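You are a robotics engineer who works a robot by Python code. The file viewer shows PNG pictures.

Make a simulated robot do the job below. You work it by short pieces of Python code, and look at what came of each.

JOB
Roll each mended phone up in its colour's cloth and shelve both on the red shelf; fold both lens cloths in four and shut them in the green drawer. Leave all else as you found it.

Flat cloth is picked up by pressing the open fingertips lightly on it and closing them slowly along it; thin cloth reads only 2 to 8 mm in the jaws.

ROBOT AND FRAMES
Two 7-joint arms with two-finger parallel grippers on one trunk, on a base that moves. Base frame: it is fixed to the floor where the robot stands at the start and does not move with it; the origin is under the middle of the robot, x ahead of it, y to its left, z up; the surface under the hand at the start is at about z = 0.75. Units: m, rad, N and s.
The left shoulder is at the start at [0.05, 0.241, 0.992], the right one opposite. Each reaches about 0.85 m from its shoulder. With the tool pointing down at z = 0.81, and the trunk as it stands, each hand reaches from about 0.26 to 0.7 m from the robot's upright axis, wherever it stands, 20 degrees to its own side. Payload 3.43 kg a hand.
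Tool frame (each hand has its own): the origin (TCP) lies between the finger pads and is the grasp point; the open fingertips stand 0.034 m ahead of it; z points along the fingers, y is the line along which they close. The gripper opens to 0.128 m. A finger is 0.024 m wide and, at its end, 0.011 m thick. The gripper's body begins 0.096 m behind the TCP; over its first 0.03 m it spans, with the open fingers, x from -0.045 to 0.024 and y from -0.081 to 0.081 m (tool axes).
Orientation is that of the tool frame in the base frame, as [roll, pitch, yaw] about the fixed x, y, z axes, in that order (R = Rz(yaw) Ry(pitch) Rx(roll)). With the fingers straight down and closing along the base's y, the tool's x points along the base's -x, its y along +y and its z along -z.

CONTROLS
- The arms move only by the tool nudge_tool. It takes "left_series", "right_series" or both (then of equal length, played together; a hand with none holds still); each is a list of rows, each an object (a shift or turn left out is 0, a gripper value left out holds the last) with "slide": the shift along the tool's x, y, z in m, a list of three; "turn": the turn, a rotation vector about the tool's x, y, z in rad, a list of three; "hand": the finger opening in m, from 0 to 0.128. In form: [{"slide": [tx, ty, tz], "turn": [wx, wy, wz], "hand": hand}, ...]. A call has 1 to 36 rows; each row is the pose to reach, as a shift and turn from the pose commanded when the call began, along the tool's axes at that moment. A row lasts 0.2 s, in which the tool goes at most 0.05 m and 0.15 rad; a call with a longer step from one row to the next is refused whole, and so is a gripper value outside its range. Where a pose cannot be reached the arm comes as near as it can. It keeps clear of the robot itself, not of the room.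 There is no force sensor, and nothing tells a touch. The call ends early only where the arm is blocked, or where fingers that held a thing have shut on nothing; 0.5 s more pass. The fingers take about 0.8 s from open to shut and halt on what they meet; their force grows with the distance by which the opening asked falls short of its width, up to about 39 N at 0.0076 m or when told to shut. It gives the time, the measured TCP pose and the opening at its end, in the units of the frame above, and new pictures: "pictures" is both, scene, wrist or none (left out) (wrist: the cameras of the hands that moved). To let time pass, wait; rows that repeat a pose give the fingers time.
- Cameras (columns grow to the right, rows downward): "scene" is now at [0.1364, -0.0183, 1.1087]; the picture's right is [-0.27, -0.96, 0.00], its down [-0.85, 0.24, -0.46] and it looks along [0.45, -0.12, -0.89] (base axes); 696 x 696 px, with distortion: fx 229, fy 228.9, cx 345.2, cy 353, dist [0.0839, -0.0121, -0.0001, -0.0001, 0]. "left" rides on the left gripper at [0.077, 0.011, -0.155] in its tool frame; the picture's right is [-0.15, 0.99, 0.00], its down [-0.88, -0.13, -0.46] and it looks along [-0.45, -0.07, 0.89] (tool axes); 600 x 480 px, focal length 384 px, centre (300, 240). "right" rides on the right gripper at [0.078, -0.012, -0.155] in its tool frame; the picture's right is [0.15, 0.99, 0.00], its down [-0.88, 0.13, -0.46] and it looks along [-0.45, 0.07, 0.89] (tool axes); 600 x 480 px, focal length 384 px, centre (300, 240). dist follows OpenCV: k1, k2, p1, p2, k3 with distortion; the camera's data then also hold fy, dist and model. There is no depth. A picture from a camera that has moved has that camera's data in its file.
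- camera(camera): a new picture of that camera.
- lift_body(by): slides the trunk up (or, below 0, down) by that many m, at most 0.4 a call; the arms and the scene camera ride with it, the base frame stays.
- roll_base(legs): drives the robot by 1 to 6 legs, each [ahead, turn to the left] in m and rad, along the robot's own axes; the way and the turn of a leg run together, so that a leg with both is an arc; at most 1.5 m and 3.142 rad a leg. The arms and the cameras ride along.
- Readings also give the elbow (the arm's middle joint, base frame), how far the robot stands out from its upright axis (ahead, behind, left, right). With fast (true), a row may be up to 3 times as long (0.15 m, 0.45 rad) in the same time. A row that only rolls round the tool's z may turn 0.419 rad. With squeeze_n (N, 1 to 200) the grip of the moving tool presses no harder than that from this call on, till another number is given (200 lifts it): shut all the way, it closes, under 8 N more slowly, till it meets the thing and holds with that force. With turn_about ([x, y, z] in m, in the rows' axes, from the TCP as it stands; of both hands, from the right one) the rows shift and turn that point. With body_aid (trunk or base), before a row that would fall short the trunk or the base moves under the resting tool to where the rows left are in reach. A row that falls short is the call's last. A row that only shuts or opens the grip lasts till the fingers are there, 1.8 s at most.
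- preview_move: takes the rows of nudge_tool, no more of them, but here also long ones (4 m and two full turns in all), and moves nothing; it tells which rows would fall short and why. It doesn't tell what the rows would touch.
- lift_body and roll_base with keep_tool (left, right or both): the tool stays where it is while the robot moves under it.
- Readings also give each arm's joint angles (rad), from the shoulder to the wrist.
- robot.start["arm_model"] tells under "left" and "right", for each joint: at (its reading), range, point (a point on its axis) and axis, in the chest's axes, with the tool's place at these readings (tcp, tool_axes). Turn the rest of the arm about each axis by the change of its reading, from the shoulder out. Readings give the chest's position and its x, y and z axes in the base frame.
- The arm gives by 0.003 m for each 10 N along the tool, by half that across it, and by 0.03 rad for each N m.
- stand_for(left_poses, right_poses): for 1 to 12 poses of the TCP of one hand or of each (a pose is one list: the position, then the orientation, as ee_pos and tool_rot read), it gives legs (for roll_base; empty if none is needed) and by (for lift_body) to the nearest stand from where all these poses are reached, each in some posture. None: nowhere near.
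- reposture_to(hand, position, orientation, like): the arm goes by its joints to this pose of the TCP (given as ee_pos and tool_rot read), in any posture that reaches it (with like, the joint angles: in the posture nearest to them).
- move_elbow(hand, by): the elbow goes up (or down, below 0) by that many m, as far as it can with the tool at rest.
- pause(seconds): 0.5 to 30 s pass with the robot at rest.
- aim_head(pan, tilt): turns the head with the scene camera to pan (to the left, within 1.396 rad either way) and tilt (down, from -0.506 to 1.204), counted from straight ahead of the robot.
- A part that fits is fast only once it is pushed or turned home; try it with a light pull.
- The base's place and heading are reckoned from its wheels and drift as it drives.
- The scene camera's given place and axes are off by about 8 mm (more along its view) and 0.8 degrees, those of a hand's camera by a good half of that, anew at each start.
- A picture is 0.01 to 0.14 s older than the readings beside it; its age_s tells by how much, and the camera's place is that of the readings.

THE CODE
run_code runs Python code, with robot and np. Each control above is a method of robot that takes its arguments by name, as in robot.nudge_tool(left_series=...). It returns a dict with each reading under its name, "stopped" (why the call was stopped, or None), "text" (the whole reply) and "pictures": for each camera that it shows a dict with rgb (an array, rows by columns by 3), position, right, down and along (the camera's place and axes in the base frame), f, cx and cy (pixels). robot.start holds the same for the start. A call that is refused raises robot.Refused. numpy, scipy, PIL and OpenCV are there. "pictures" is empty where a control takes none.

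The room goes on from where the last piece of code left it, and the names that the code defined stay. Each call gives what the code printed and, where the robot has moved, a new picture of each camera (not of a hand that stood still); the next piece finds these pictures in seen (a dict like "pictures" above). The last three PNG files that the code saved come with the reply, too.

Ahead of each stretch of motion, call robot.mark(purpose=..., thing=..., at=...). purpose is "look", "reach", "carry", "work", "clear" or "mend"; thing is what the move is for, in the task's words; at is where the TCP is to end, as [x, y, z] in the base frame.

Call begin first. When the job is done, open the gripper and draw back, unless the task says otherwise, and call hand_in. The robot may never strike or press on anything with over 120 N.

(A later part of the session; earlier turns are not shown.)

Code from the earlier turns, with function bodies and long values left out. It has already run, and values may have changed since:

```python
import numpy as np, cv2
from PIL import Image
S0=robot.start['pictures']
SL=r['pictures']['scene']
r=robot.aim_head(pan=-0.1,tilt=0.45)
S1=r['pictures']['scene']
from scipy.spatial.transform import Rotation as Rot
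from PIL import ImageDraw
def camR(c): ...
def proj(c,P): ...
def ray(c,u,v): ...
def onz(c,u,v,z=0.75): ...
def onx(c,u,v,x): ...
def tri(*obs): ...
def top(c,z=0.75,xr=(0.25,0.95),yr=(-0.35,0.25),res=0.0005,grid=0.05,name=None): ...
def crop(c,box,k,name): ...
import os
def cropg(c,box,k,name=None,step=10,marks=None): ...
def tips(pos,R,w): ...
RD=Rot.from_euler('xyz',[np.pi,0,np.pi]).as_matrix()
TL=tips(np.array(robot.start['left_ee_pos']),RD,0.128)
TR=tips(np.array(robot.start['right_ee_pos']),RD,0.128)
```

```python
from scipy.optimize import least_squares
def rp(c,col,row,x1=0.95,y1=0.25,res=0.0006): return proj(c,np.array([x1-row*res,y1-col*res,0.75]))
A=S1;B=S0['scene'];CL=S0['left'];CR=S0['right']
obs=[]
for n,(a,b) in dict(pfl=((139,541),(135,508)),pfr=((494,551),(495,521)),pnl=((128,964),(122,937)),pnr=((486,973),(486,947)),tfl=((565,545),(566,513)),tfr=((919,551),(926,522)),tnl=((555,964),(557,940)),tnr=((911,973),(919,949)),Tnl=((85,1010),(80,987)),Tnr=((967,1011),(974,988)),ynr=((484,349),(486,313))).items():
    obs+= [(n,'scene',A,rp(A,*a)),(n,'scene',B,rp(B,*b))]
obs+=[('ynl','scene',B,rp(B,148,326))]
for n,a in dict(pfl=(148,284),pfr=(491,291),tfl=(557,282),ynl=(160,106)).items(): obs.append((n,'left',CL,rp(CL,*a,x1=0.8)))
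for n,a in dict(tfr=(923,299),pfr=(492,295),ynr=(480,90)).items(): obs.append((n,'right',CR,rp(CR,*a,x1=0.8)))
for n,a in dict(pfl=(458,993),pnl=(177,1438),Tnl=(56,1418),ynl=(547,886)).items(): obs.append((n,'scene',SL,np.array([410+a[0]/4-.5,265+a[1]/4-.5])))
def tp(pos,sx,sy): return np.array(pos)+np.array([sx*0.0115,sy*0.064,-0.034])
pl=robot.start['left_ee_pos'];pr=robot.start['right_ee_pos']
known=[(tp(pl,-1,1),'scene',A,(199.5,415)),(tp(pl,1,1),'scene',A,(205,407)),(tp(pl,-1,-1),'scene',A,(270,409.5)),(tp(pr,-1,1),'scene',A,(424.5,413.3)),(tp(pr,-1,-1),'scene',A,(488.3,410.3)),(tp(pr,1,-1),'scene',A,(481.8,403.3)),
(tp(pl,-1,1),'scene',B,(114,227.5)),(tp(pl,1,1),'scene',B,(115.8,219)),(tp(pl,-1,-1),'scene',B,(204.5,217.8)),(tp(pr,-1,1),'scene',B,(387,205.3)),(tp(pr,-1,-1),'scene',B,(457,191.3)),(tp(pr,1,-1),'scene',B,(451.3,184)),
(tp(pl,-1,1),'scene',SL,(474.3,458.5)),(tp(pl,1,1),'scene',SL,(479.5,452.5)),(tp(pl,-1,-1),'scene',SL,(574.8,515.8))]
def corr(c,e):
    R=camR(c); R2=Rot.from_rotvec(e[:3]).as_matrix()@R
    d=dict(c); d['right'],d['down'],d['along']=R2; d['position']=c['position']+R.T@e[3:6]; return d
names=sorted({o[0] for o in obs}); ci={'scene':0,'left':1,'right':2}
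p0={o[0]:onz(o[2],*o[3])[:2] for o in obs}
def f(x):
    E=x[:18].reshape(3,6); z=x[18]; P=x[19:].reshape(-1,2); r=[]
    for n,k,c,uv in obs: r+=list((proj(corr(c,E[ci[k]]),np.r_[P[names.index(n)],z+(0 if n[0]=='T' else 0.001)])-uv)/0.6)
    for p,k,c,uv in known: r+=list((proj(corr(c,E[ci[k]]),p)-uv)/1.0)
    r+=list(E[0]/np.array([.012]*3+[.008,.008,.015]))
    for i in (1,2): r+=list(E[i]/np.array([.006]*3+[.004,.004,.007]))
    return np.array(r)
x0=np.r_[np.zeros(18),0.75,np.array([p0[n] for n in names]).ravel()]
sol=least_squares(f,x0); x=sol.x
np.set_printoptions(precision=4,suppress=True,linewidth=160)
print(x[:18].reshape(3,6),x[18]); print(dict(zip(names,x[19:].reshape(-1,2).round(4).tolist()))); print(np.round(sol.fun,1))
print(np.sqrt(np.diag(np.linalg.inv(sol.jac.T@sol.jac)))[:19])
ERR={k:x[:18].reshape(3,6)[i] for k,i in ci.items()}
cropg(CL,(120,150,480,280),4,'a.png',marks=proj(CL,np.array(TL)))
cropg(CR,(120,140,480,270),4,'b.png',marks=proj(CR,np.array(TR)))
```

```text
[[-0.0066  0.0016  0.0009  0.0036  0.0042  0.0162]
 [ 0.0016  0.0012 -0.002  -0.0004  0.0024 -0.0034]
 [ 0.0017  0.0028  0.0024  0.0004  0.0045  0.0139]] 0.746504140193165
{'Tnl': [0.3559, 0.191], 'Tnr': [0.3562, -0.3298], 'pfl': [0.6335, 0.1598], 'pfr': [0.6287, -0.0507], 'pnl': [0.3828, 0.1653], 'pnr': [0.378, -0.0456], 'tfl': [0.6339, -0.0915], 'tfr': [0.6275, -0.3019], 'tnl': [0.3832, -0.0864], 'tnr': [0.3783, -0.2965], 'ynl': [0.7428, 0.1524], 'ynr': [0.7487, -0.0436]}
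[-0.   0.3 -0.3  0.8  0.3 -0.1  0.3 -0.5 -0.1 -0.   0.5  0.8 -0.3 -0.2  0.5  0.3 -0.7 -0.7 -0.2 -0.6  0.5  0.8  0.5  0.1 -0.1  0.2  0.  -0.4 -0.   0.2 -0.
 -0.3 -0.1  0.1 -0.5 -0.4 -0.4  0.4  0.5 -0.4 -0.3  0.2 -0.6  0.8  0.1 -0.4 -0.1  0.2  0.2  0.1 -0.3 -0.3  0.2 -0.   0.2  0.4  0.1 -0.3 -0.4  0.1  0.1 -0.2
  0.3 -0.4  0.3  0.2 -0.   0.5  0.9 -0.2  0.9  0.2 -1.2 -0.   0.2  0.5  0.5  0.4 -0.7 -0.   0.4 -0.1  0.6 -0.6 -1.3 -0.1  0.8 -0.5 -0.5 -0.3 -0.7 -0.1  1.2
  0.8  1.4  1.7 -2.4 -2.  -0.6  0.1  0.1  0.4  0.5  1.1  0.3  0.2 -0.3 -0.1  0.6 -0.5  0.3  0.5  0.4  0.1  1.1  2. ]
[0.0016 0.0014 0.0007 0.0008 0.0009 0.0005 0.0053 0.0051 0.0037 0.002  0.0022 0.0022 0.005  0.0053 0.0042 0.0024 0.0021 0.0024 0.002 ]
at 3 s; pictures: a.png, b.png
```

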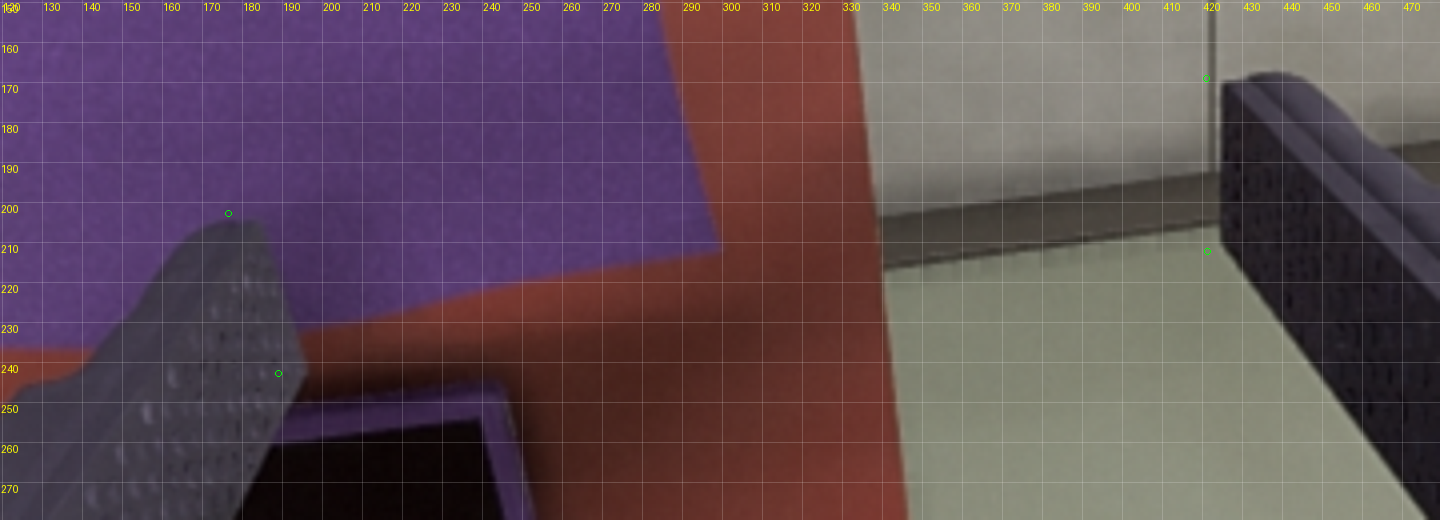

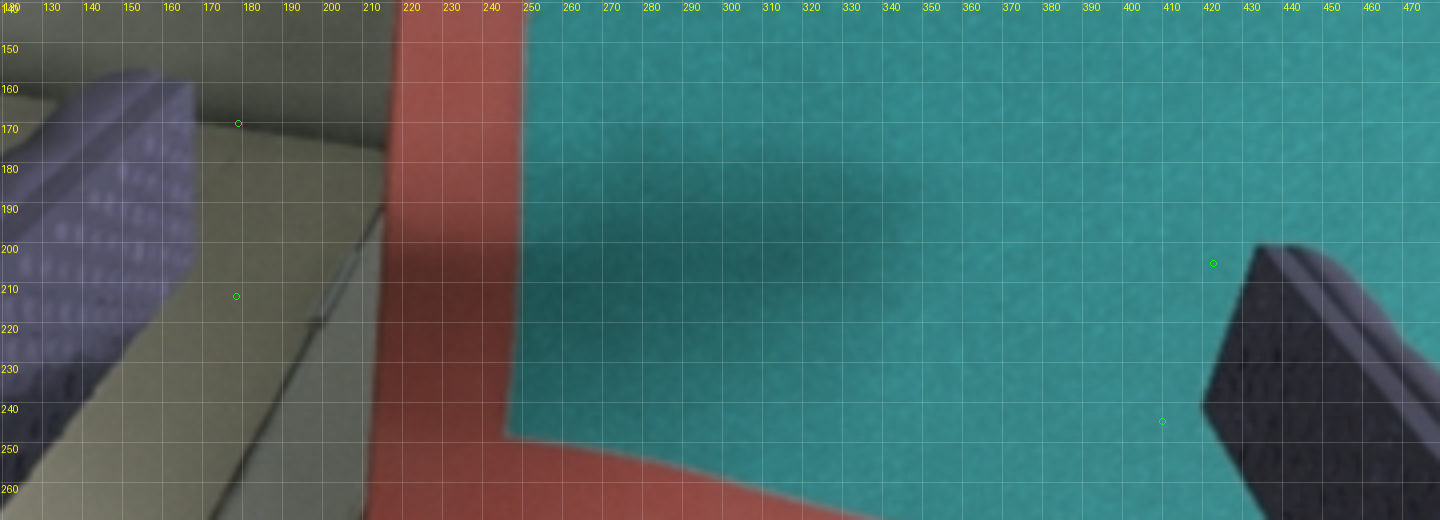

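```python
known+=[(tp(pl,-1,-1),'left',CL,(184.8,204.8)),(tp(pl,1,-1),'left',CL,(196.3,242)),(tp(pl,-1,1),'left',CL,(425,170.3)),(tp(pl,1,1),'left',CL,(424.5,210)),
(tp(pr,-1,-1),'right',CR,(168,160.8)),(tp(pr,1,-1),'right',CR,(168.3,205.8)),(tp(pr,-1,1),'right',CR,(433.8,200.8)),(tp(pr,1,1),'right',CR,(419.8,240.8))]
sol=least_squares(f,x0); x=sol.x
print(x[:18].reshape(3,6),x[18]); print(dict(zip(names,x[19:].reshape(-1,2).round(4).tolist()))); print(np.round(sol.fun,1))
print(np.sqrt(np.diag(np.linalg.inv(sol.jac.T@sol.jac)))[:19])
ERR={k:x[:18].reshape(3,6)[i] for k,i in ci.items()}
def C(k,pics=None): return corr((pics or seen)[k],ERR[k])
a=corr(A,ERR['scene']);b=corr(B,ERR['scene']);sl=corr(SL,ERR['scene']);cl=corr(CL,ERR['left']);cr=corr(CR,ERR['right'])
pa=lambda X,Y:(a,180+X/4-.5,215+Y/4-.5); ps=lambda X,Y:(sl,410+X/4-.5,265+Y/4-.5); pb=lambda X,Y:(b,90+X/4-.5,130+Y/4-.5)
print('shelf FL top',tri(pa(95,60),ps(627,69)),'bot',tri(pa(105,103),ps(617,110)),'back bot',tri(pa(203,119),ps(717,119)))
print('table back', onz(*ps(551,707),z=x[18]),onz(*pa(912,588),z=x[18]),onz(*pb(1138,92),z=x[18]))
for X in (0.925,0.935,0.945): print(X,onx(*pa(203,119),X),onx(*pa(1075,120),X),onx(*ps(717,119),X))
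for X in (0.77,0.79,0.81): print(X,onx(*pa(95,60),X),onx(*pa(1190,68),X),onx(*pa(105,103),X),onx(*ps(627,69),X))
print('handle',tri((a,330,597),pb(883,922)),tri((a,408,586),pb(1104,870)),tri((a,336,635),pb(906,980)),tri((a,413,626),pb(1122,932)))
```

```text
[[-0.0053  0.001   0.0007  0.0035  0.0039  0.0159]
 [ 0.004   0.0001 -0.003  -0.003  -0.0004 -0.0041]
 [ 0.0074 -0.0067  0.0025 -0.0014  0.0005  0.0161]] 0.748034281203365
{'Tnl': [0.3547, 0.1901], 'Tnr': [0.3548, -0.3287], 'pfl': [0.6304, 0.1583], 'pfr': [0.6255, -0.0512], 'pnl': [0.3815, 0.1645], 'pnr': [0.3767, -0.0455], 'tfl': [0.6306, -0.0914], 'tfr': [0.624, -0.3005], 'tnl': [0.3818, -0.0862], 'tnr': [0.3768, -0.2954], 'ynl': [0.7392, 0.1508], 'ynr': [0.7448, -0.0436]}
[ 0.3  0.5  0.   0.8  0.7  0.2  0.7 -0.5  0.2  0.1  0.4  0.8 -0.3 -0.2  0.4  0.2 -0.6 -0.4 -0.1 -0.5  0.5  1.2  0.5  0.3 -0.   0.2 -0.  -0.4 -0.1  0.2  0.
 -0.3  0.2  0.2 -0.6 -0.3 -0.5  0.4  0.6 -0.4 -0.3  0.4 -0.6  0.8  0.3 -0.5  0.5  0.3 -0.1  0.4 -0.2 -0.2  0.6 -0.   0.2  0.6  0.8  0.1 -0.5  0.1  0.4  0.4
  0.2 -0.5  0.2  0.1  0.3  1.   0.9 -0.4  0.9  0.  -1.2 -0.2 -0.   0.3  0.2  0.1 -0.9 -0.3  0.1 -0.3  0.3 -0.8 -1.5 -0.3  0.7 -0.7 -0.7 -0.5 -0.8 -0.3  0.9
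  0.4  1.1  1.3 -2.9 -2.6 -0.  -0.8 -0.1 -0.6 -0.6 -0.  -0.1  0.8  0.3 -0.1  0.1  0.3 -0.6 -0.9 -0.5  0.2 -0.4  0.1  0.1  0.4  0.5  1.1  0.7  0.  -0.5 -0.7
 -0.1 -0.6  1.2 -1.1  0.4 -0.4  0.1  2.3]
[0.0014 0.0013 0.0007 0.0008 0.0008 0.0004 0.0044 0.004  0.0026 0.001  0.001  0.0008 0.0038 0.0043 0.0027 0.001  0.0008 0.0007 0.0009]
shelf FL top (array([0.6959, 0.1935, 1.1681]), [0.0005, 0.0005]) bot (array([0.6907, 0.1919, 1.1515]), [0.0, 0.0]) back bot (array([0.7544, 0.1721, 1.1454]), [0.0001, 0.0001])
table back [0.9303 0.1909 0.748 ] [ 0.9301 -0.3265  0.748 ] [ 0.9284 -0.3255  0.748 ]
0.925 [0.925  0.228  1.1427] [ 0.925  -0.3977  1.1421] [0.925  0.1952 1.1381]
0.935 [0.935  0.2312 1.1425] [ 0.935  -0.4028  1.1419] [0.935  0.1965 1.1377]
0.945 [0.945  0.2345 1.1424] [ 0.945  -0.408   1.1418] [0.945  0.1979 1.1372]
0.77 [0.77   0.2235 1.1706] [ 0.77   -0.3796  1.1693] [0.77   0.2242 1.1511] [0.77   0.2075 1.167 ]
0.79 [0.79   0.2316 1.1712] [ 0.79   -0.392   1.1698] [0.79   0.2323 1.151 ] [0.79   0.2113 1.1669]
0.81 [0.81   0.2397 1.1717] [ 0.81   -0.4044  1.1703] [0.81   0.2404 1.1509] [0.81   0.2151 1.1667]
handle (array([ 0.3502, -0.0093,  0.6872]), [0.0004, 0.0004]) (array([ 0.3539, -0.1259,  0.6787]), [0.0009, 0.0009]) (array([ 0.3136, -0.0149,  0.6954]), [0.0013, 0.0013]) (array([ 0.3145, -0.1197,  0.6858]), [0.0014, 0.0014])
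at 3 s; pictures: none, as the robot has not moved
```

```python
def Rdown(yaw=0,tilt=None):
    # yaw: turn of the closing line from base y about z ; tilt: rotvec in base frame applied after
    R=Rot.from_euler('z',yaw).as_matrix()@RD
    if tilt is not None: R=Rot.from_rotvec(tilt).as_matrix()@R
    return R
def pose6(p,R): return [float(v) for v in list(p)+list(Rot.from_matrix(R).as_euler('xyz'))]
def q(**k):
    try: print(robot.stand_for(**k)['text'])
    except Exception as e: print('ERR',e)
q(left_poses=[pose6([0.69,0.04,0.785],Rdown(-np.pi/2)),pose6([0.5,0.055,0.785],Rdown(-np.pi/2))])
q(right_poses=[pose6([0.696,-0.175,0.785],Rdown(np.pi/2)),pose6([0.5,-0.19,0.785],Rdown(np.pi/2))])
q(left_poses=[pose6([0.69,0.04,0.785],Rdown(-np.pi/2)),pose6([0.5,0.055,0.785],Rdown(-np.pi/2))],right_poses=[pose6([0.696,-0.175,0.785],Rdown(np.pi/2)),pose6([0.5,-0.19,0.785],Rdown(np.pi/2))])
q(left_poses=[pose6([0.77,0.055,1.21],Rdown(-np.pi/2))],right_poses=[pose6([0.77,-0.19,1.21],Rdown(np.pi/2))])
for X in (0.75,0.8,0.85,0.9):
    q(left_poses=[pose6([X,0.1,0.785],Rdown(0))],right_poses=[pose6([X,-0.2,0.785],Rdown(0))])
top(cl,z=0.759,xr=(0.6,0.78),yr=(-0.15,0.2),res=0.00025,grid=0.01,name='a.png')
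top(cr,z=0.759,xr=(0.6,0.78),yr=(-0.33,0.02),res=0.00025,grid=0.01,name='b.png')
top(a,z=0.759,xr=(0.6,0.95),yr=(-0.33,0.2),res=0.0004,grid=0.02,name='c.png')
```

```text
legs: [[0.0, -0.464], [0.1677, 0.0], [0.0, 0.202]]
by: 0.0
legs: [[0.0, -0.464], [0.1677, 0.0], [0.0, 0.726]]
by: 0.0
legs: [[0.0, -0.464], [0.1677, 0.0], [0.0, 0.464]]
by: 0.0
legs: None
by: None
legs: [[0.0, -0.464], [0.1677, 0.0], [0.0, 0.464]]
by: 0.0
legs: None
by: None
legs: None
by: None
legs: [[0.0, 0.644], [0.75, 0.0], [0.0, -1.168]]
by: 0.0
at 3 s; pictures: scene, a.png, b.png, c.png
```

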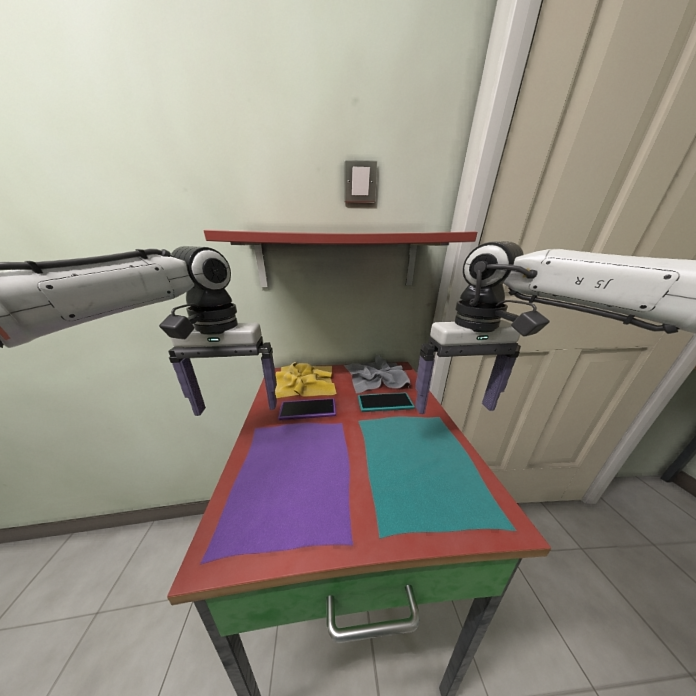

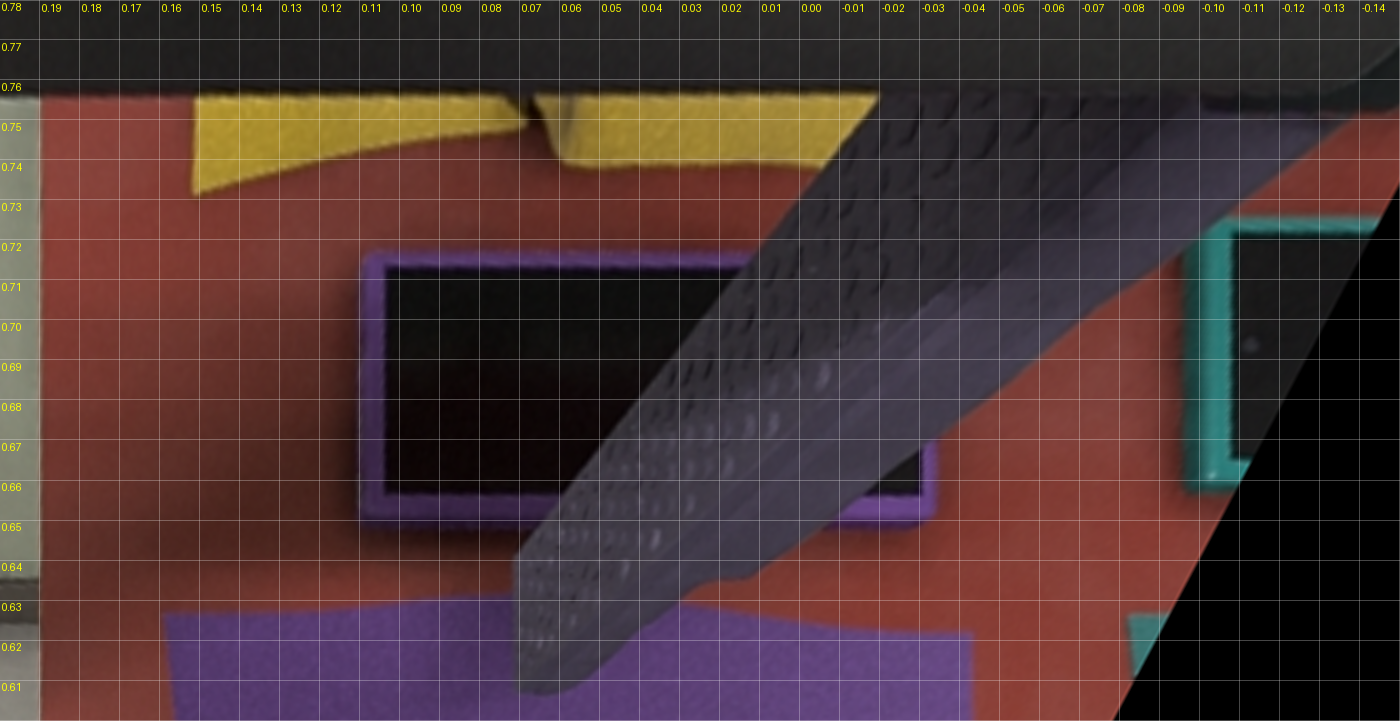

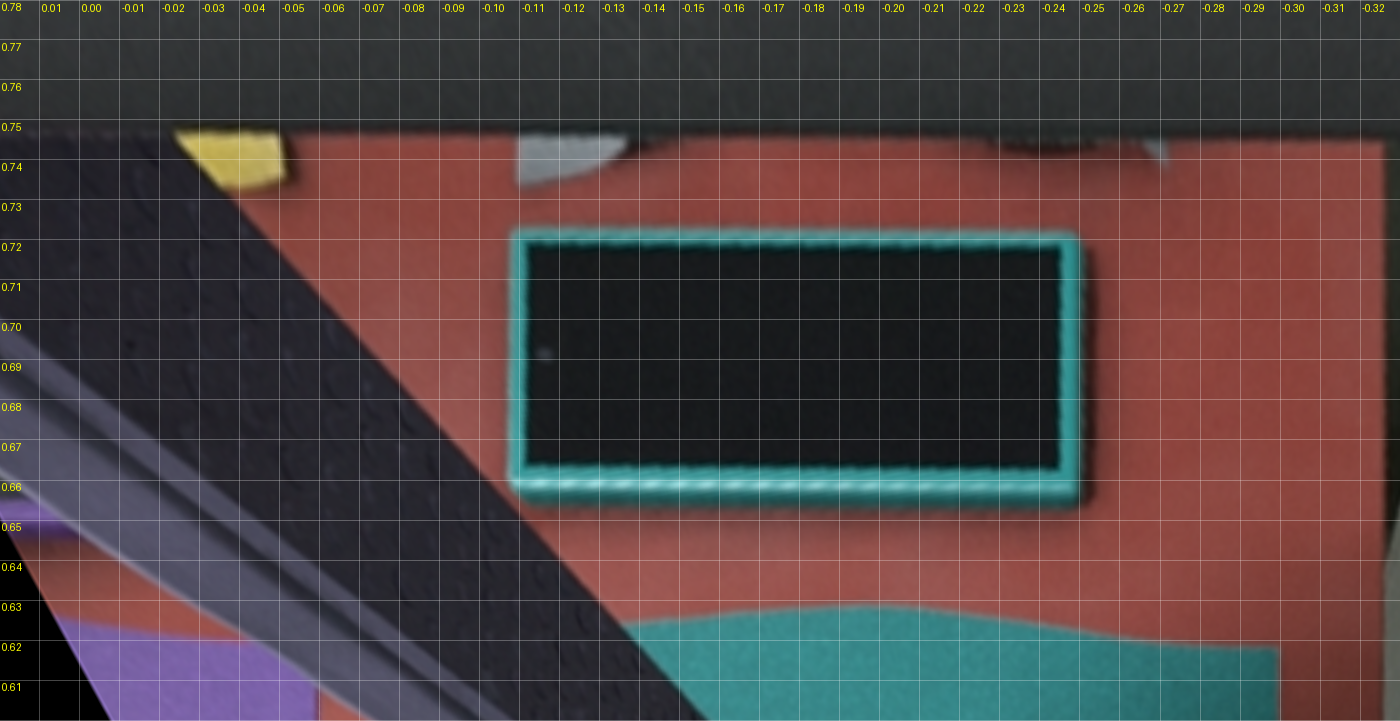

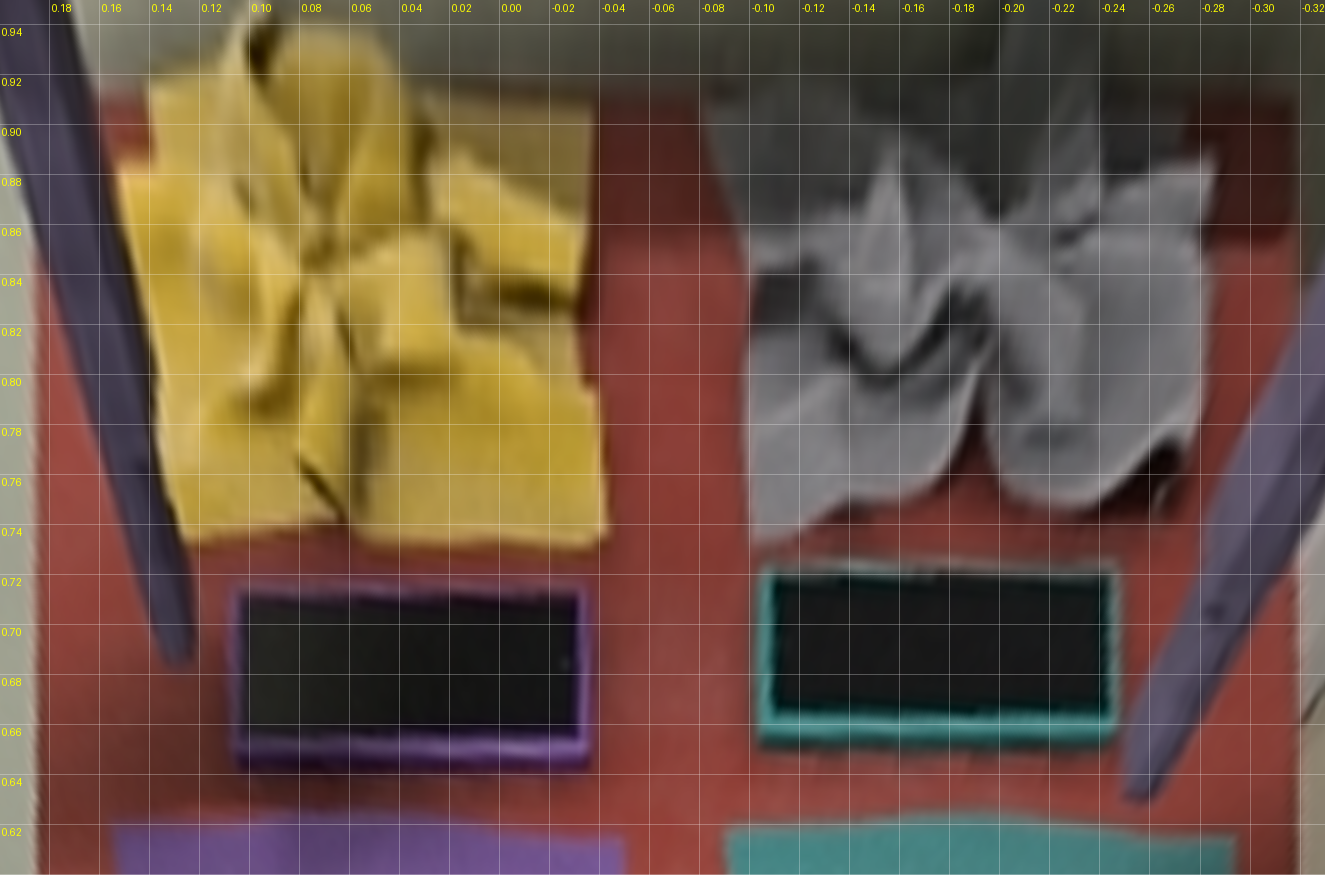

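```python
from scipy.interpolate import PchipInterpolator
from scipy.spatial.transform import Slerp
CMD={}; LAST={}
def meas(r,h): return np.array(r[h+'_ee_pos'],float),Rot.from_euler('xyz',r[h+'_tool_rot']).as_matrix()
def sync(r,hands=('left','right')):
    for h in hands:
        p,R=meas(r,h); CMD[h]=[p,R,CMD[h][2] if h in CMD else r[h+'_grip_width']]
sync(robot.start)
def path(h,wps):
    """wps: list of (n_rows,pos,R,grip); None keeps the last. smooth (pchip) through the points"""
    p,R,g=CMD[h]; T=[0];P=[p];Rs=[R];G=[g]
    for n,pp,RR,gg in wps:
        T.append(T[-1]+n);P.append(P[-1] if pp is None else np.array(pp,float));Rs.append(Rs[-1] if RR is None else RR);G.append(G[-1] if gg is None else gg)
    t=np.arange(1,T[-1]+1)
    Pi=PchipInterpolator(T,np.array(P))(t) if len(T)>2 else P[0]+np.outer(0.5*(t/T[-1])+0.25*(1-np.cos(np.pi*t/T[-1])),P[1]-P[0])
    Ri=Slerp(T,Rot.from_matrix(np.array(Rs)))(t).as_matrix(); Gi=np.interp(t,T,G)
    return list(zip(Pi,Ri,Gi))
def rows(h,poses):
    p0,R0,g0=CMD[h]; out=[]
    for p,R,g in poses:
        out.append(dict(slide=[float(v) for v in R0.T@(p-p0)],turn=[float(v) for v in Rot.from_matrix(R0.T@R).as_rotvec()],hand=float(np.clip(g,0,0.128))))
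    return out
def brief(r):
    for h in('left','right'):
        p,R=meas(r,h)
        print(h,p,'w',r[h+'_grip_width'],'err mm',((p-CMD[h][0])*1000).round(1),'rot',Rot.from_matrix(R@CMD[h][1].T).as_rotvec().round(3),'q',r[h+'_joint angles'],'elb',r[h+'_elbow'])
    print('t',r['time'],'stopped',r['stopped'],'base',r['robot x, y, heading'],'chest',r['chest position'])
def run(L=None,R=None,preview=False,raw=False,quiet=False,**k):
    ps={h:(w if raw else path(h,w)) for h,w in(('left',L),('right',R)) if w is not None}
    n=max(len(v) for v in ps.values())
    for h in ps: ps[h]=list(ps[h])+[ps[h][-1]]*(n-len(ps[h]))
    kw={h+'_series':rows(h,v) for h,v in ps.items()}
    if preview:
        for h,v in ps.items():
            P=np.array([CMD[h][0]]+[a[0] for a in v]);RR=Rot.from_matrix(np.array([CMD[h][1]]+[a[1] for a in v]))
            print(h,n,'max step',np.linalg.norm(np.diff(P,axis=0),axis=1).max().round(4),(RR[1:]*RR[:-1].inv()).magnitude().max().round(3))
        r=robot.preview_move(**kw); print(r['text']); return r
    r=robot.nudge_tool(**kw,**k); LAST['r']=r
    for h,v in ps.items(): CMD[h]=[np.array(v[-1][0]),v[-1][1],float(v[-1][2])]
    if not quiet or r['stopped']: brief(r)
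    if r['stopped']:
        print(r['text']); sync(r,list(ps)); raise RuntimeError('stopped')
    return r
RX=Rdown(-np.pi/2)
run(L=[(11,[0.54,0.107,0.835],RX,0.082)],R=[(11,[0.545,-0.108,0.835],RX,0.082)],preview=True)
for nm,uv in dict(l1=(212,640),l2=(240,690),r1=(470,625),r2=(443,690)).items(): print(nm,[onx(a,*uv,X).round(3) for X in (0.375,0.405)])
```

```text
left 11 max step 0.0103 0.143
right 11 max step 0.0197 0.143
every row is in reach
l1 [array([0.375, 0.187, 0.547]), array([0.405, 0.218, 0.452])]
l2 [array([0.375, 0.18 , 0.316]), array([0.405, 0.21 , 0.185])]
r1 [array([ 0.375, -0.285,  0.445]), array([ 0.405, -0.328,  0.335])]
r2 [array([ 0.375, -0.287,  0.089]), array([ 0.405, -0.329, -0.077])]
at 3 s; pictures: scene
```

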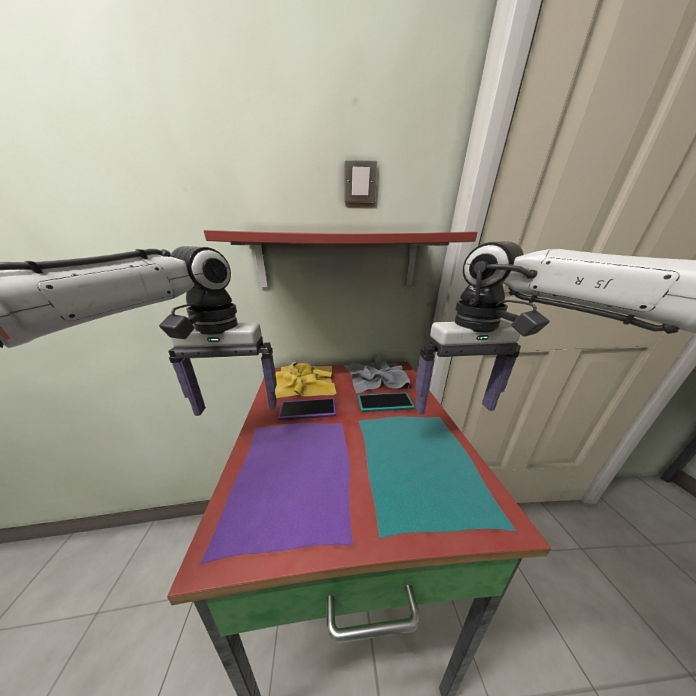

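```python
robot.mark(purpose="reach",thing="mended phones",at=[0.62,0.037,0.835])
run(L=[(11,[0.54,0.107,0.835],RX,0.082)],R=[(11,[0.545,-0.108,0.835],RX,0.082)])
ang=np.arctan2(-0.07,0.08)
r=robot.roll_base(legs=[[0,float(ang)],[0.1063,0],[0,float(-ang)]]); sync(r); brief(r); print(r['stands out'])
```

```text
left [0.5404 0.1069 0.8353] w 0.0819 err mm [ 0.4 -0.1  0.3] rot [0.002 0.002 0.   ] q [1.761, 0.358, -1.623, 1.269, 1.737, -1.641, -0.658] elb [0.342, 0.331, 1.048]
right [ 0.5451 -0.1074  0.8355] w 0.0819 err mm [0.1 0.6 0.5] rot [-0.003  0.004  0.001] q [1.897, 0.325, -1.857, 1.239, -1.22, 1.513, -0.712] elb [0.336, -0.322, 1.083]
t 6.1 stopped None base [0.0005, 0.0008, -0.0] chest [0.0, 0.0, 0.9923]
left [0.6174 0.0343 0.835 ] w 0.0819 err mm [0. 0. 0.] rot [0. 0. 0.] q [1.759, 0.36, -1.62, 1.271, 1.735, -1.642, -0.654] elb [0.42, 0.259, 1.047]
right [ 0.6226 -0.1809  0.8352] w 0.0819 err mm [0. 0. 0.] rot [0. 0. 0.] q [1.895, 0.33, -1.855, 1.244, -1.222, 1.511, -0.716] elb [0.413, -0.396, 1.083]
t 11.2 stopped None base [0.0783, -0.0735, -0.005] chest [0.0775, -0.0721, 0.9923]
[0.61, 0.28, 0.4, 0.39]
at 11 s; pictures: scene, right, left
```

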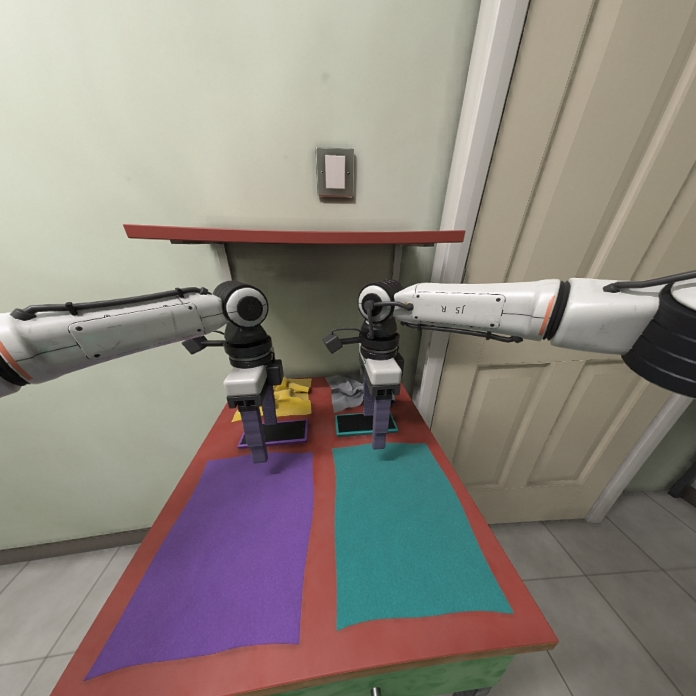

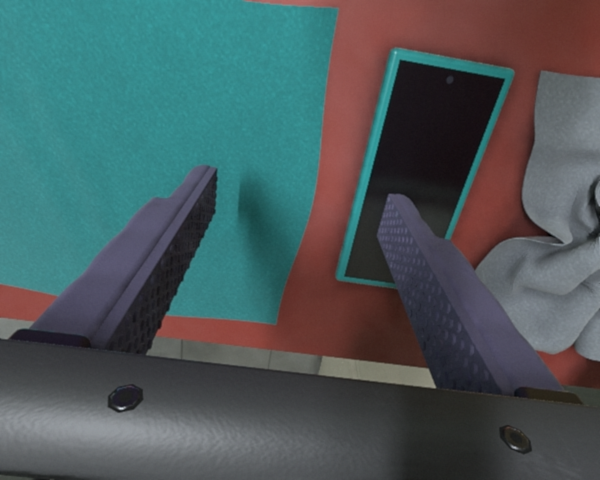

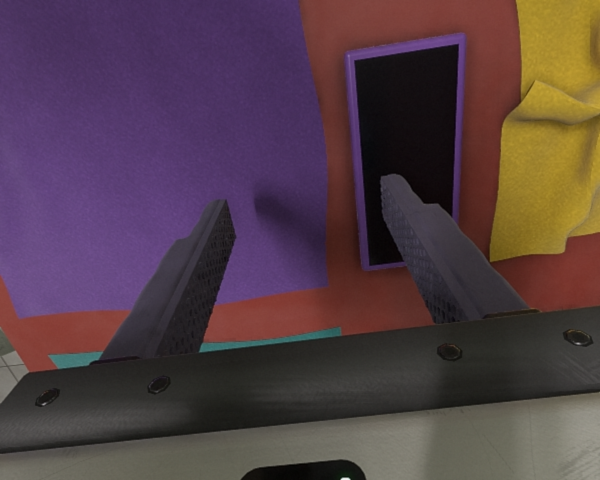

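```python
P2=dict(seen)
top(C('left'),z=0.759,xr=(0.58,0.78),yr=(-0.12,0.17),res=0.00025,grid=0.01,name='a.png')
top(C('right'),z=0.759,xr=(0.58,0.78),yr=(-0.34,-0.05),res=0.00025,grid=0.01,name='b.png')
top(C('scene'),z=0.749,xr=(0.3,0.8),yr=(-0.35,0.22),res=0.0005,grid=0.05,name='c.png')
```

```text
at 11 s; pictures: a.png, b.png, c.png
```

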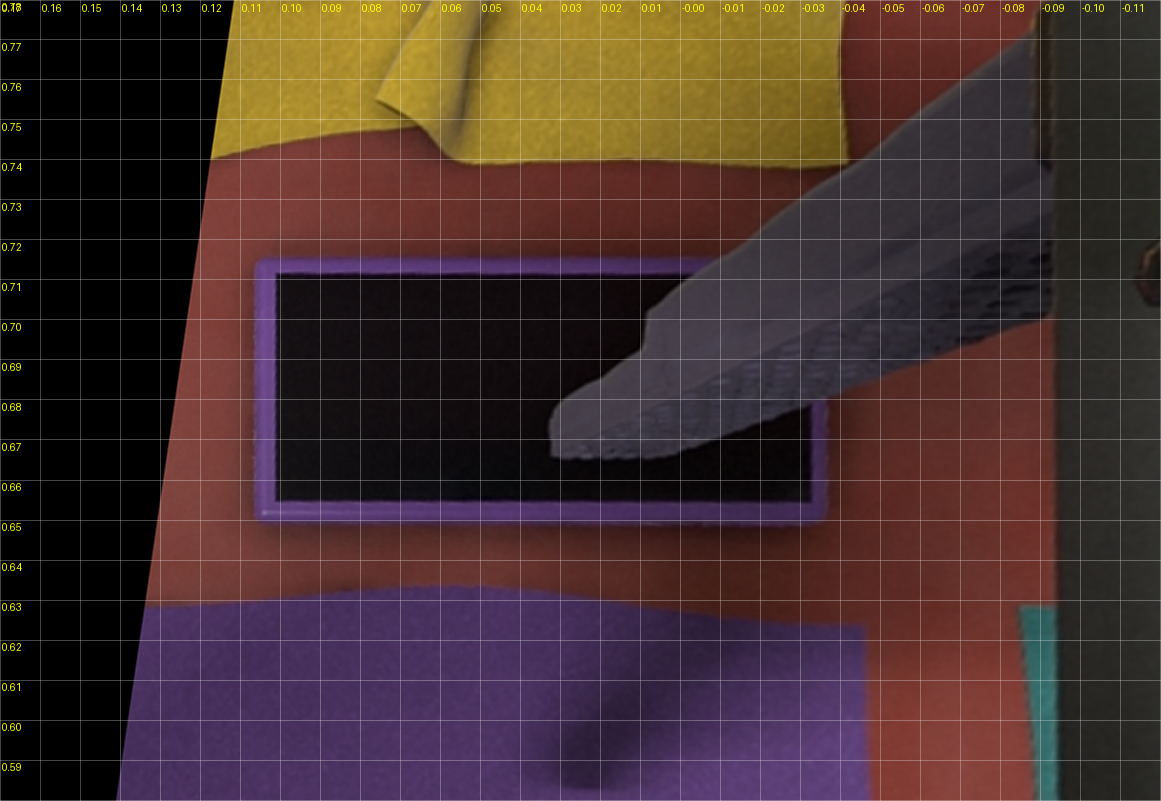

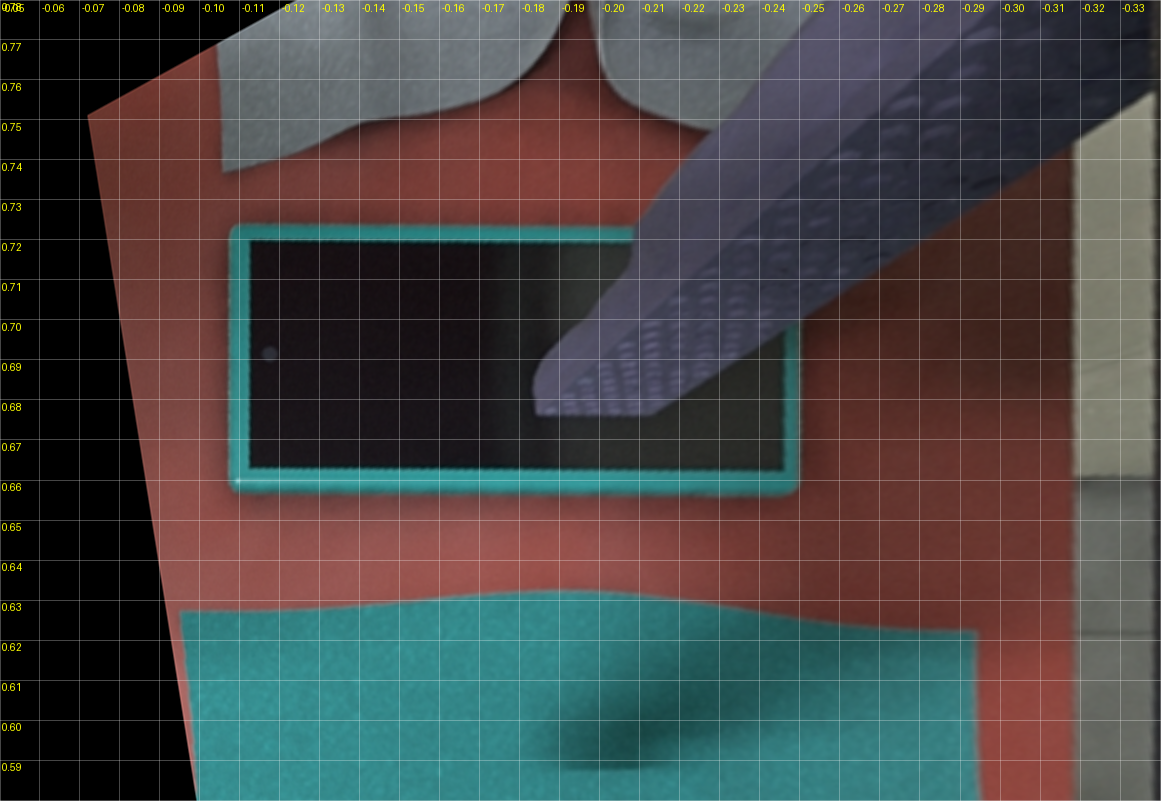

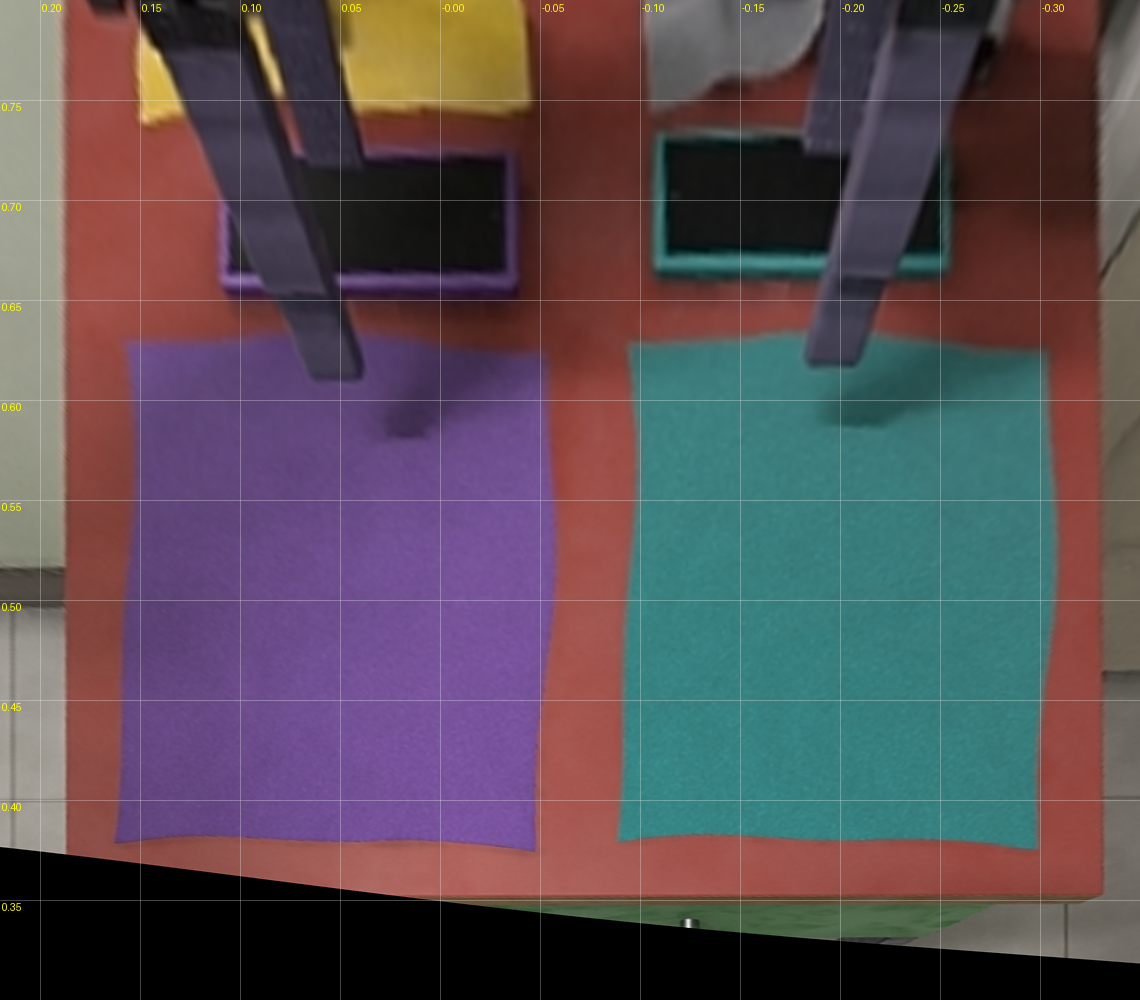

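```python
robot.mark(purpose="reach",thing="mended phones",at=[0.683,0.034,0.784])
Lw=[(4,[0.678,0.034,0.812],RX,0.079),(4,[0.683,0.034,0.784],RX,0.079)]
Rw=[(4,[0.686,-0.179,0.812],RX,0.079),(4,[0.691,-0.179,0.784],RX,0.079)]
run(L=Lw,R=Rw,preview=True)
run(L=Lw,R=Rw)
r=run(L=[(1,None,None,0.0)],R=[(1,None,None,0.0)],squeeze_n=18,pictures='both')
```

```text
left 8 max step 0.0221 0.001
right 8 max step 0.0231 0.001
every row is in reach
left [0.6827 0.0339 0.785 ] w 0.0788 err mm [-0.3 -0.1  1. ] rot [-0.     0.002  0.002] q [1.646, 0.178, -1.628, 0.846, 1.656, -1.588, -0.902] elb [0.436, 0.204, 1.014]
right [ 0.6909 -0.179   0.7836] w 0.079 err mm [-0.1  0.  -0.4] rot [-0.     0.001  0.003] q [1.73, 0.129, -1.868, 0.773, -1.262, 1.496, -0.967] elb [0.434, -0.334, 1.036]
t 13.3 stopped None base [0.0783, -0.0735, -0.003] chest [0.0774, -0.0722, 0.9924]
left [0.6822 0.0341 0.7848] w 0.0686 err mm [-0.8  0.1  0.8] rot [-0.     0.006  0.002] q [1.646, 0.178, -1.627, 0.846, 1.656, -1.592, -0.902] elb [0.436, 0.204, 1.014]
right [ 0.6905 -0.179   0.7839] w 0.0686 err mm [-0.5  0.  -0.1] rot [ 0.    -0.002  0.003] q [1.731, 0.133, -1.866, 0.778, -1.264, 1.494, -0.963] elb [0.434, -0.335, 1.036]
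t 14.6 stopped None base [0.0783, -0.0735, -0.003] chest [0.0773, -0.0722, 0.9923]
at 15 s; pictures: scene, right, left
```

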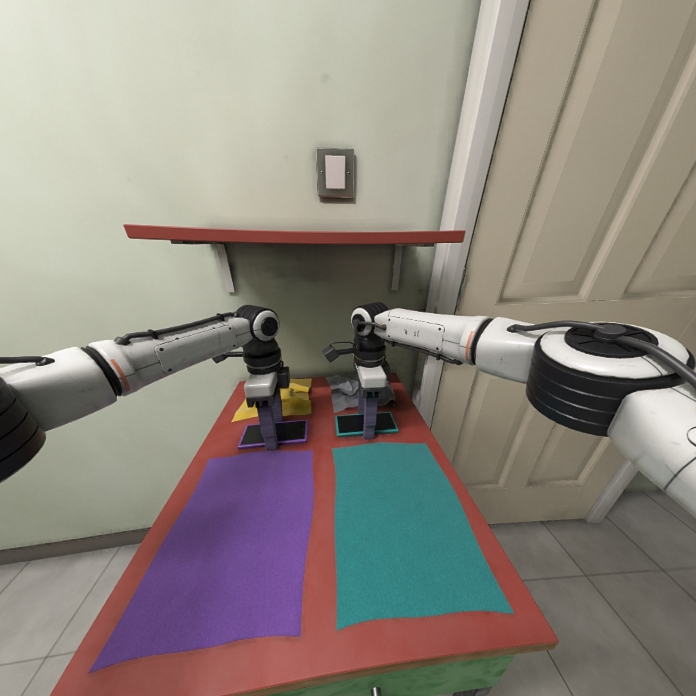

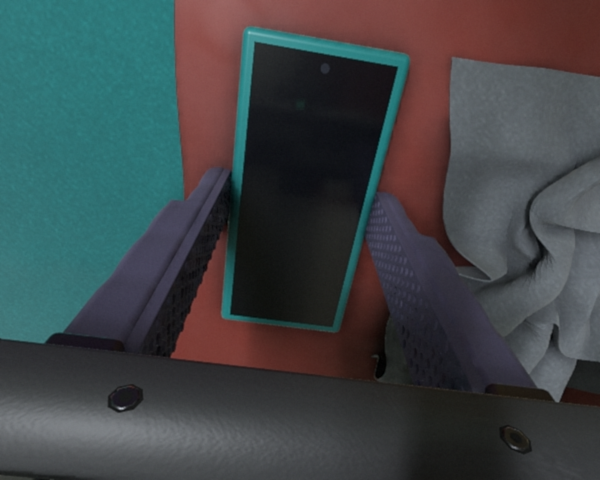

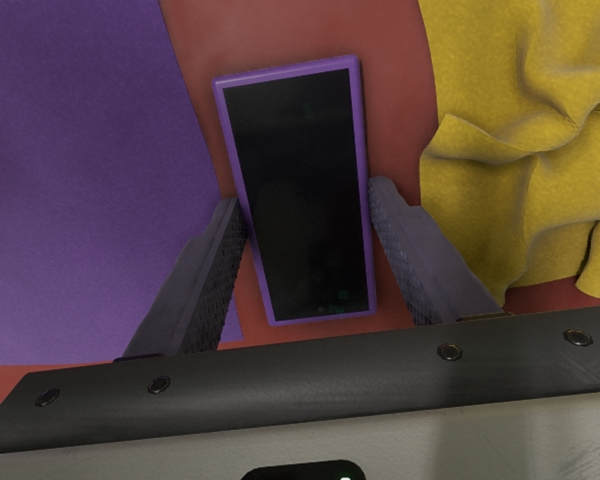

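```python
P3=dict(seen)
top(C('left'),z=0.751,xr=(0.56,0.78),yr=(-0.12,0.17),res=0.00025,grid=0.01,name='a.png')
cropg(C('left'),(150,60,450,360),4,'b.png',step=20)
top(C('scene'),z=0.749,xr=(0.3,0.8),yr=(-0.35,0.22),res=0.0005,grid=0.05,name='c.png')
```

```text
at 15 s; pictures: a.png, b.png, c.png
```

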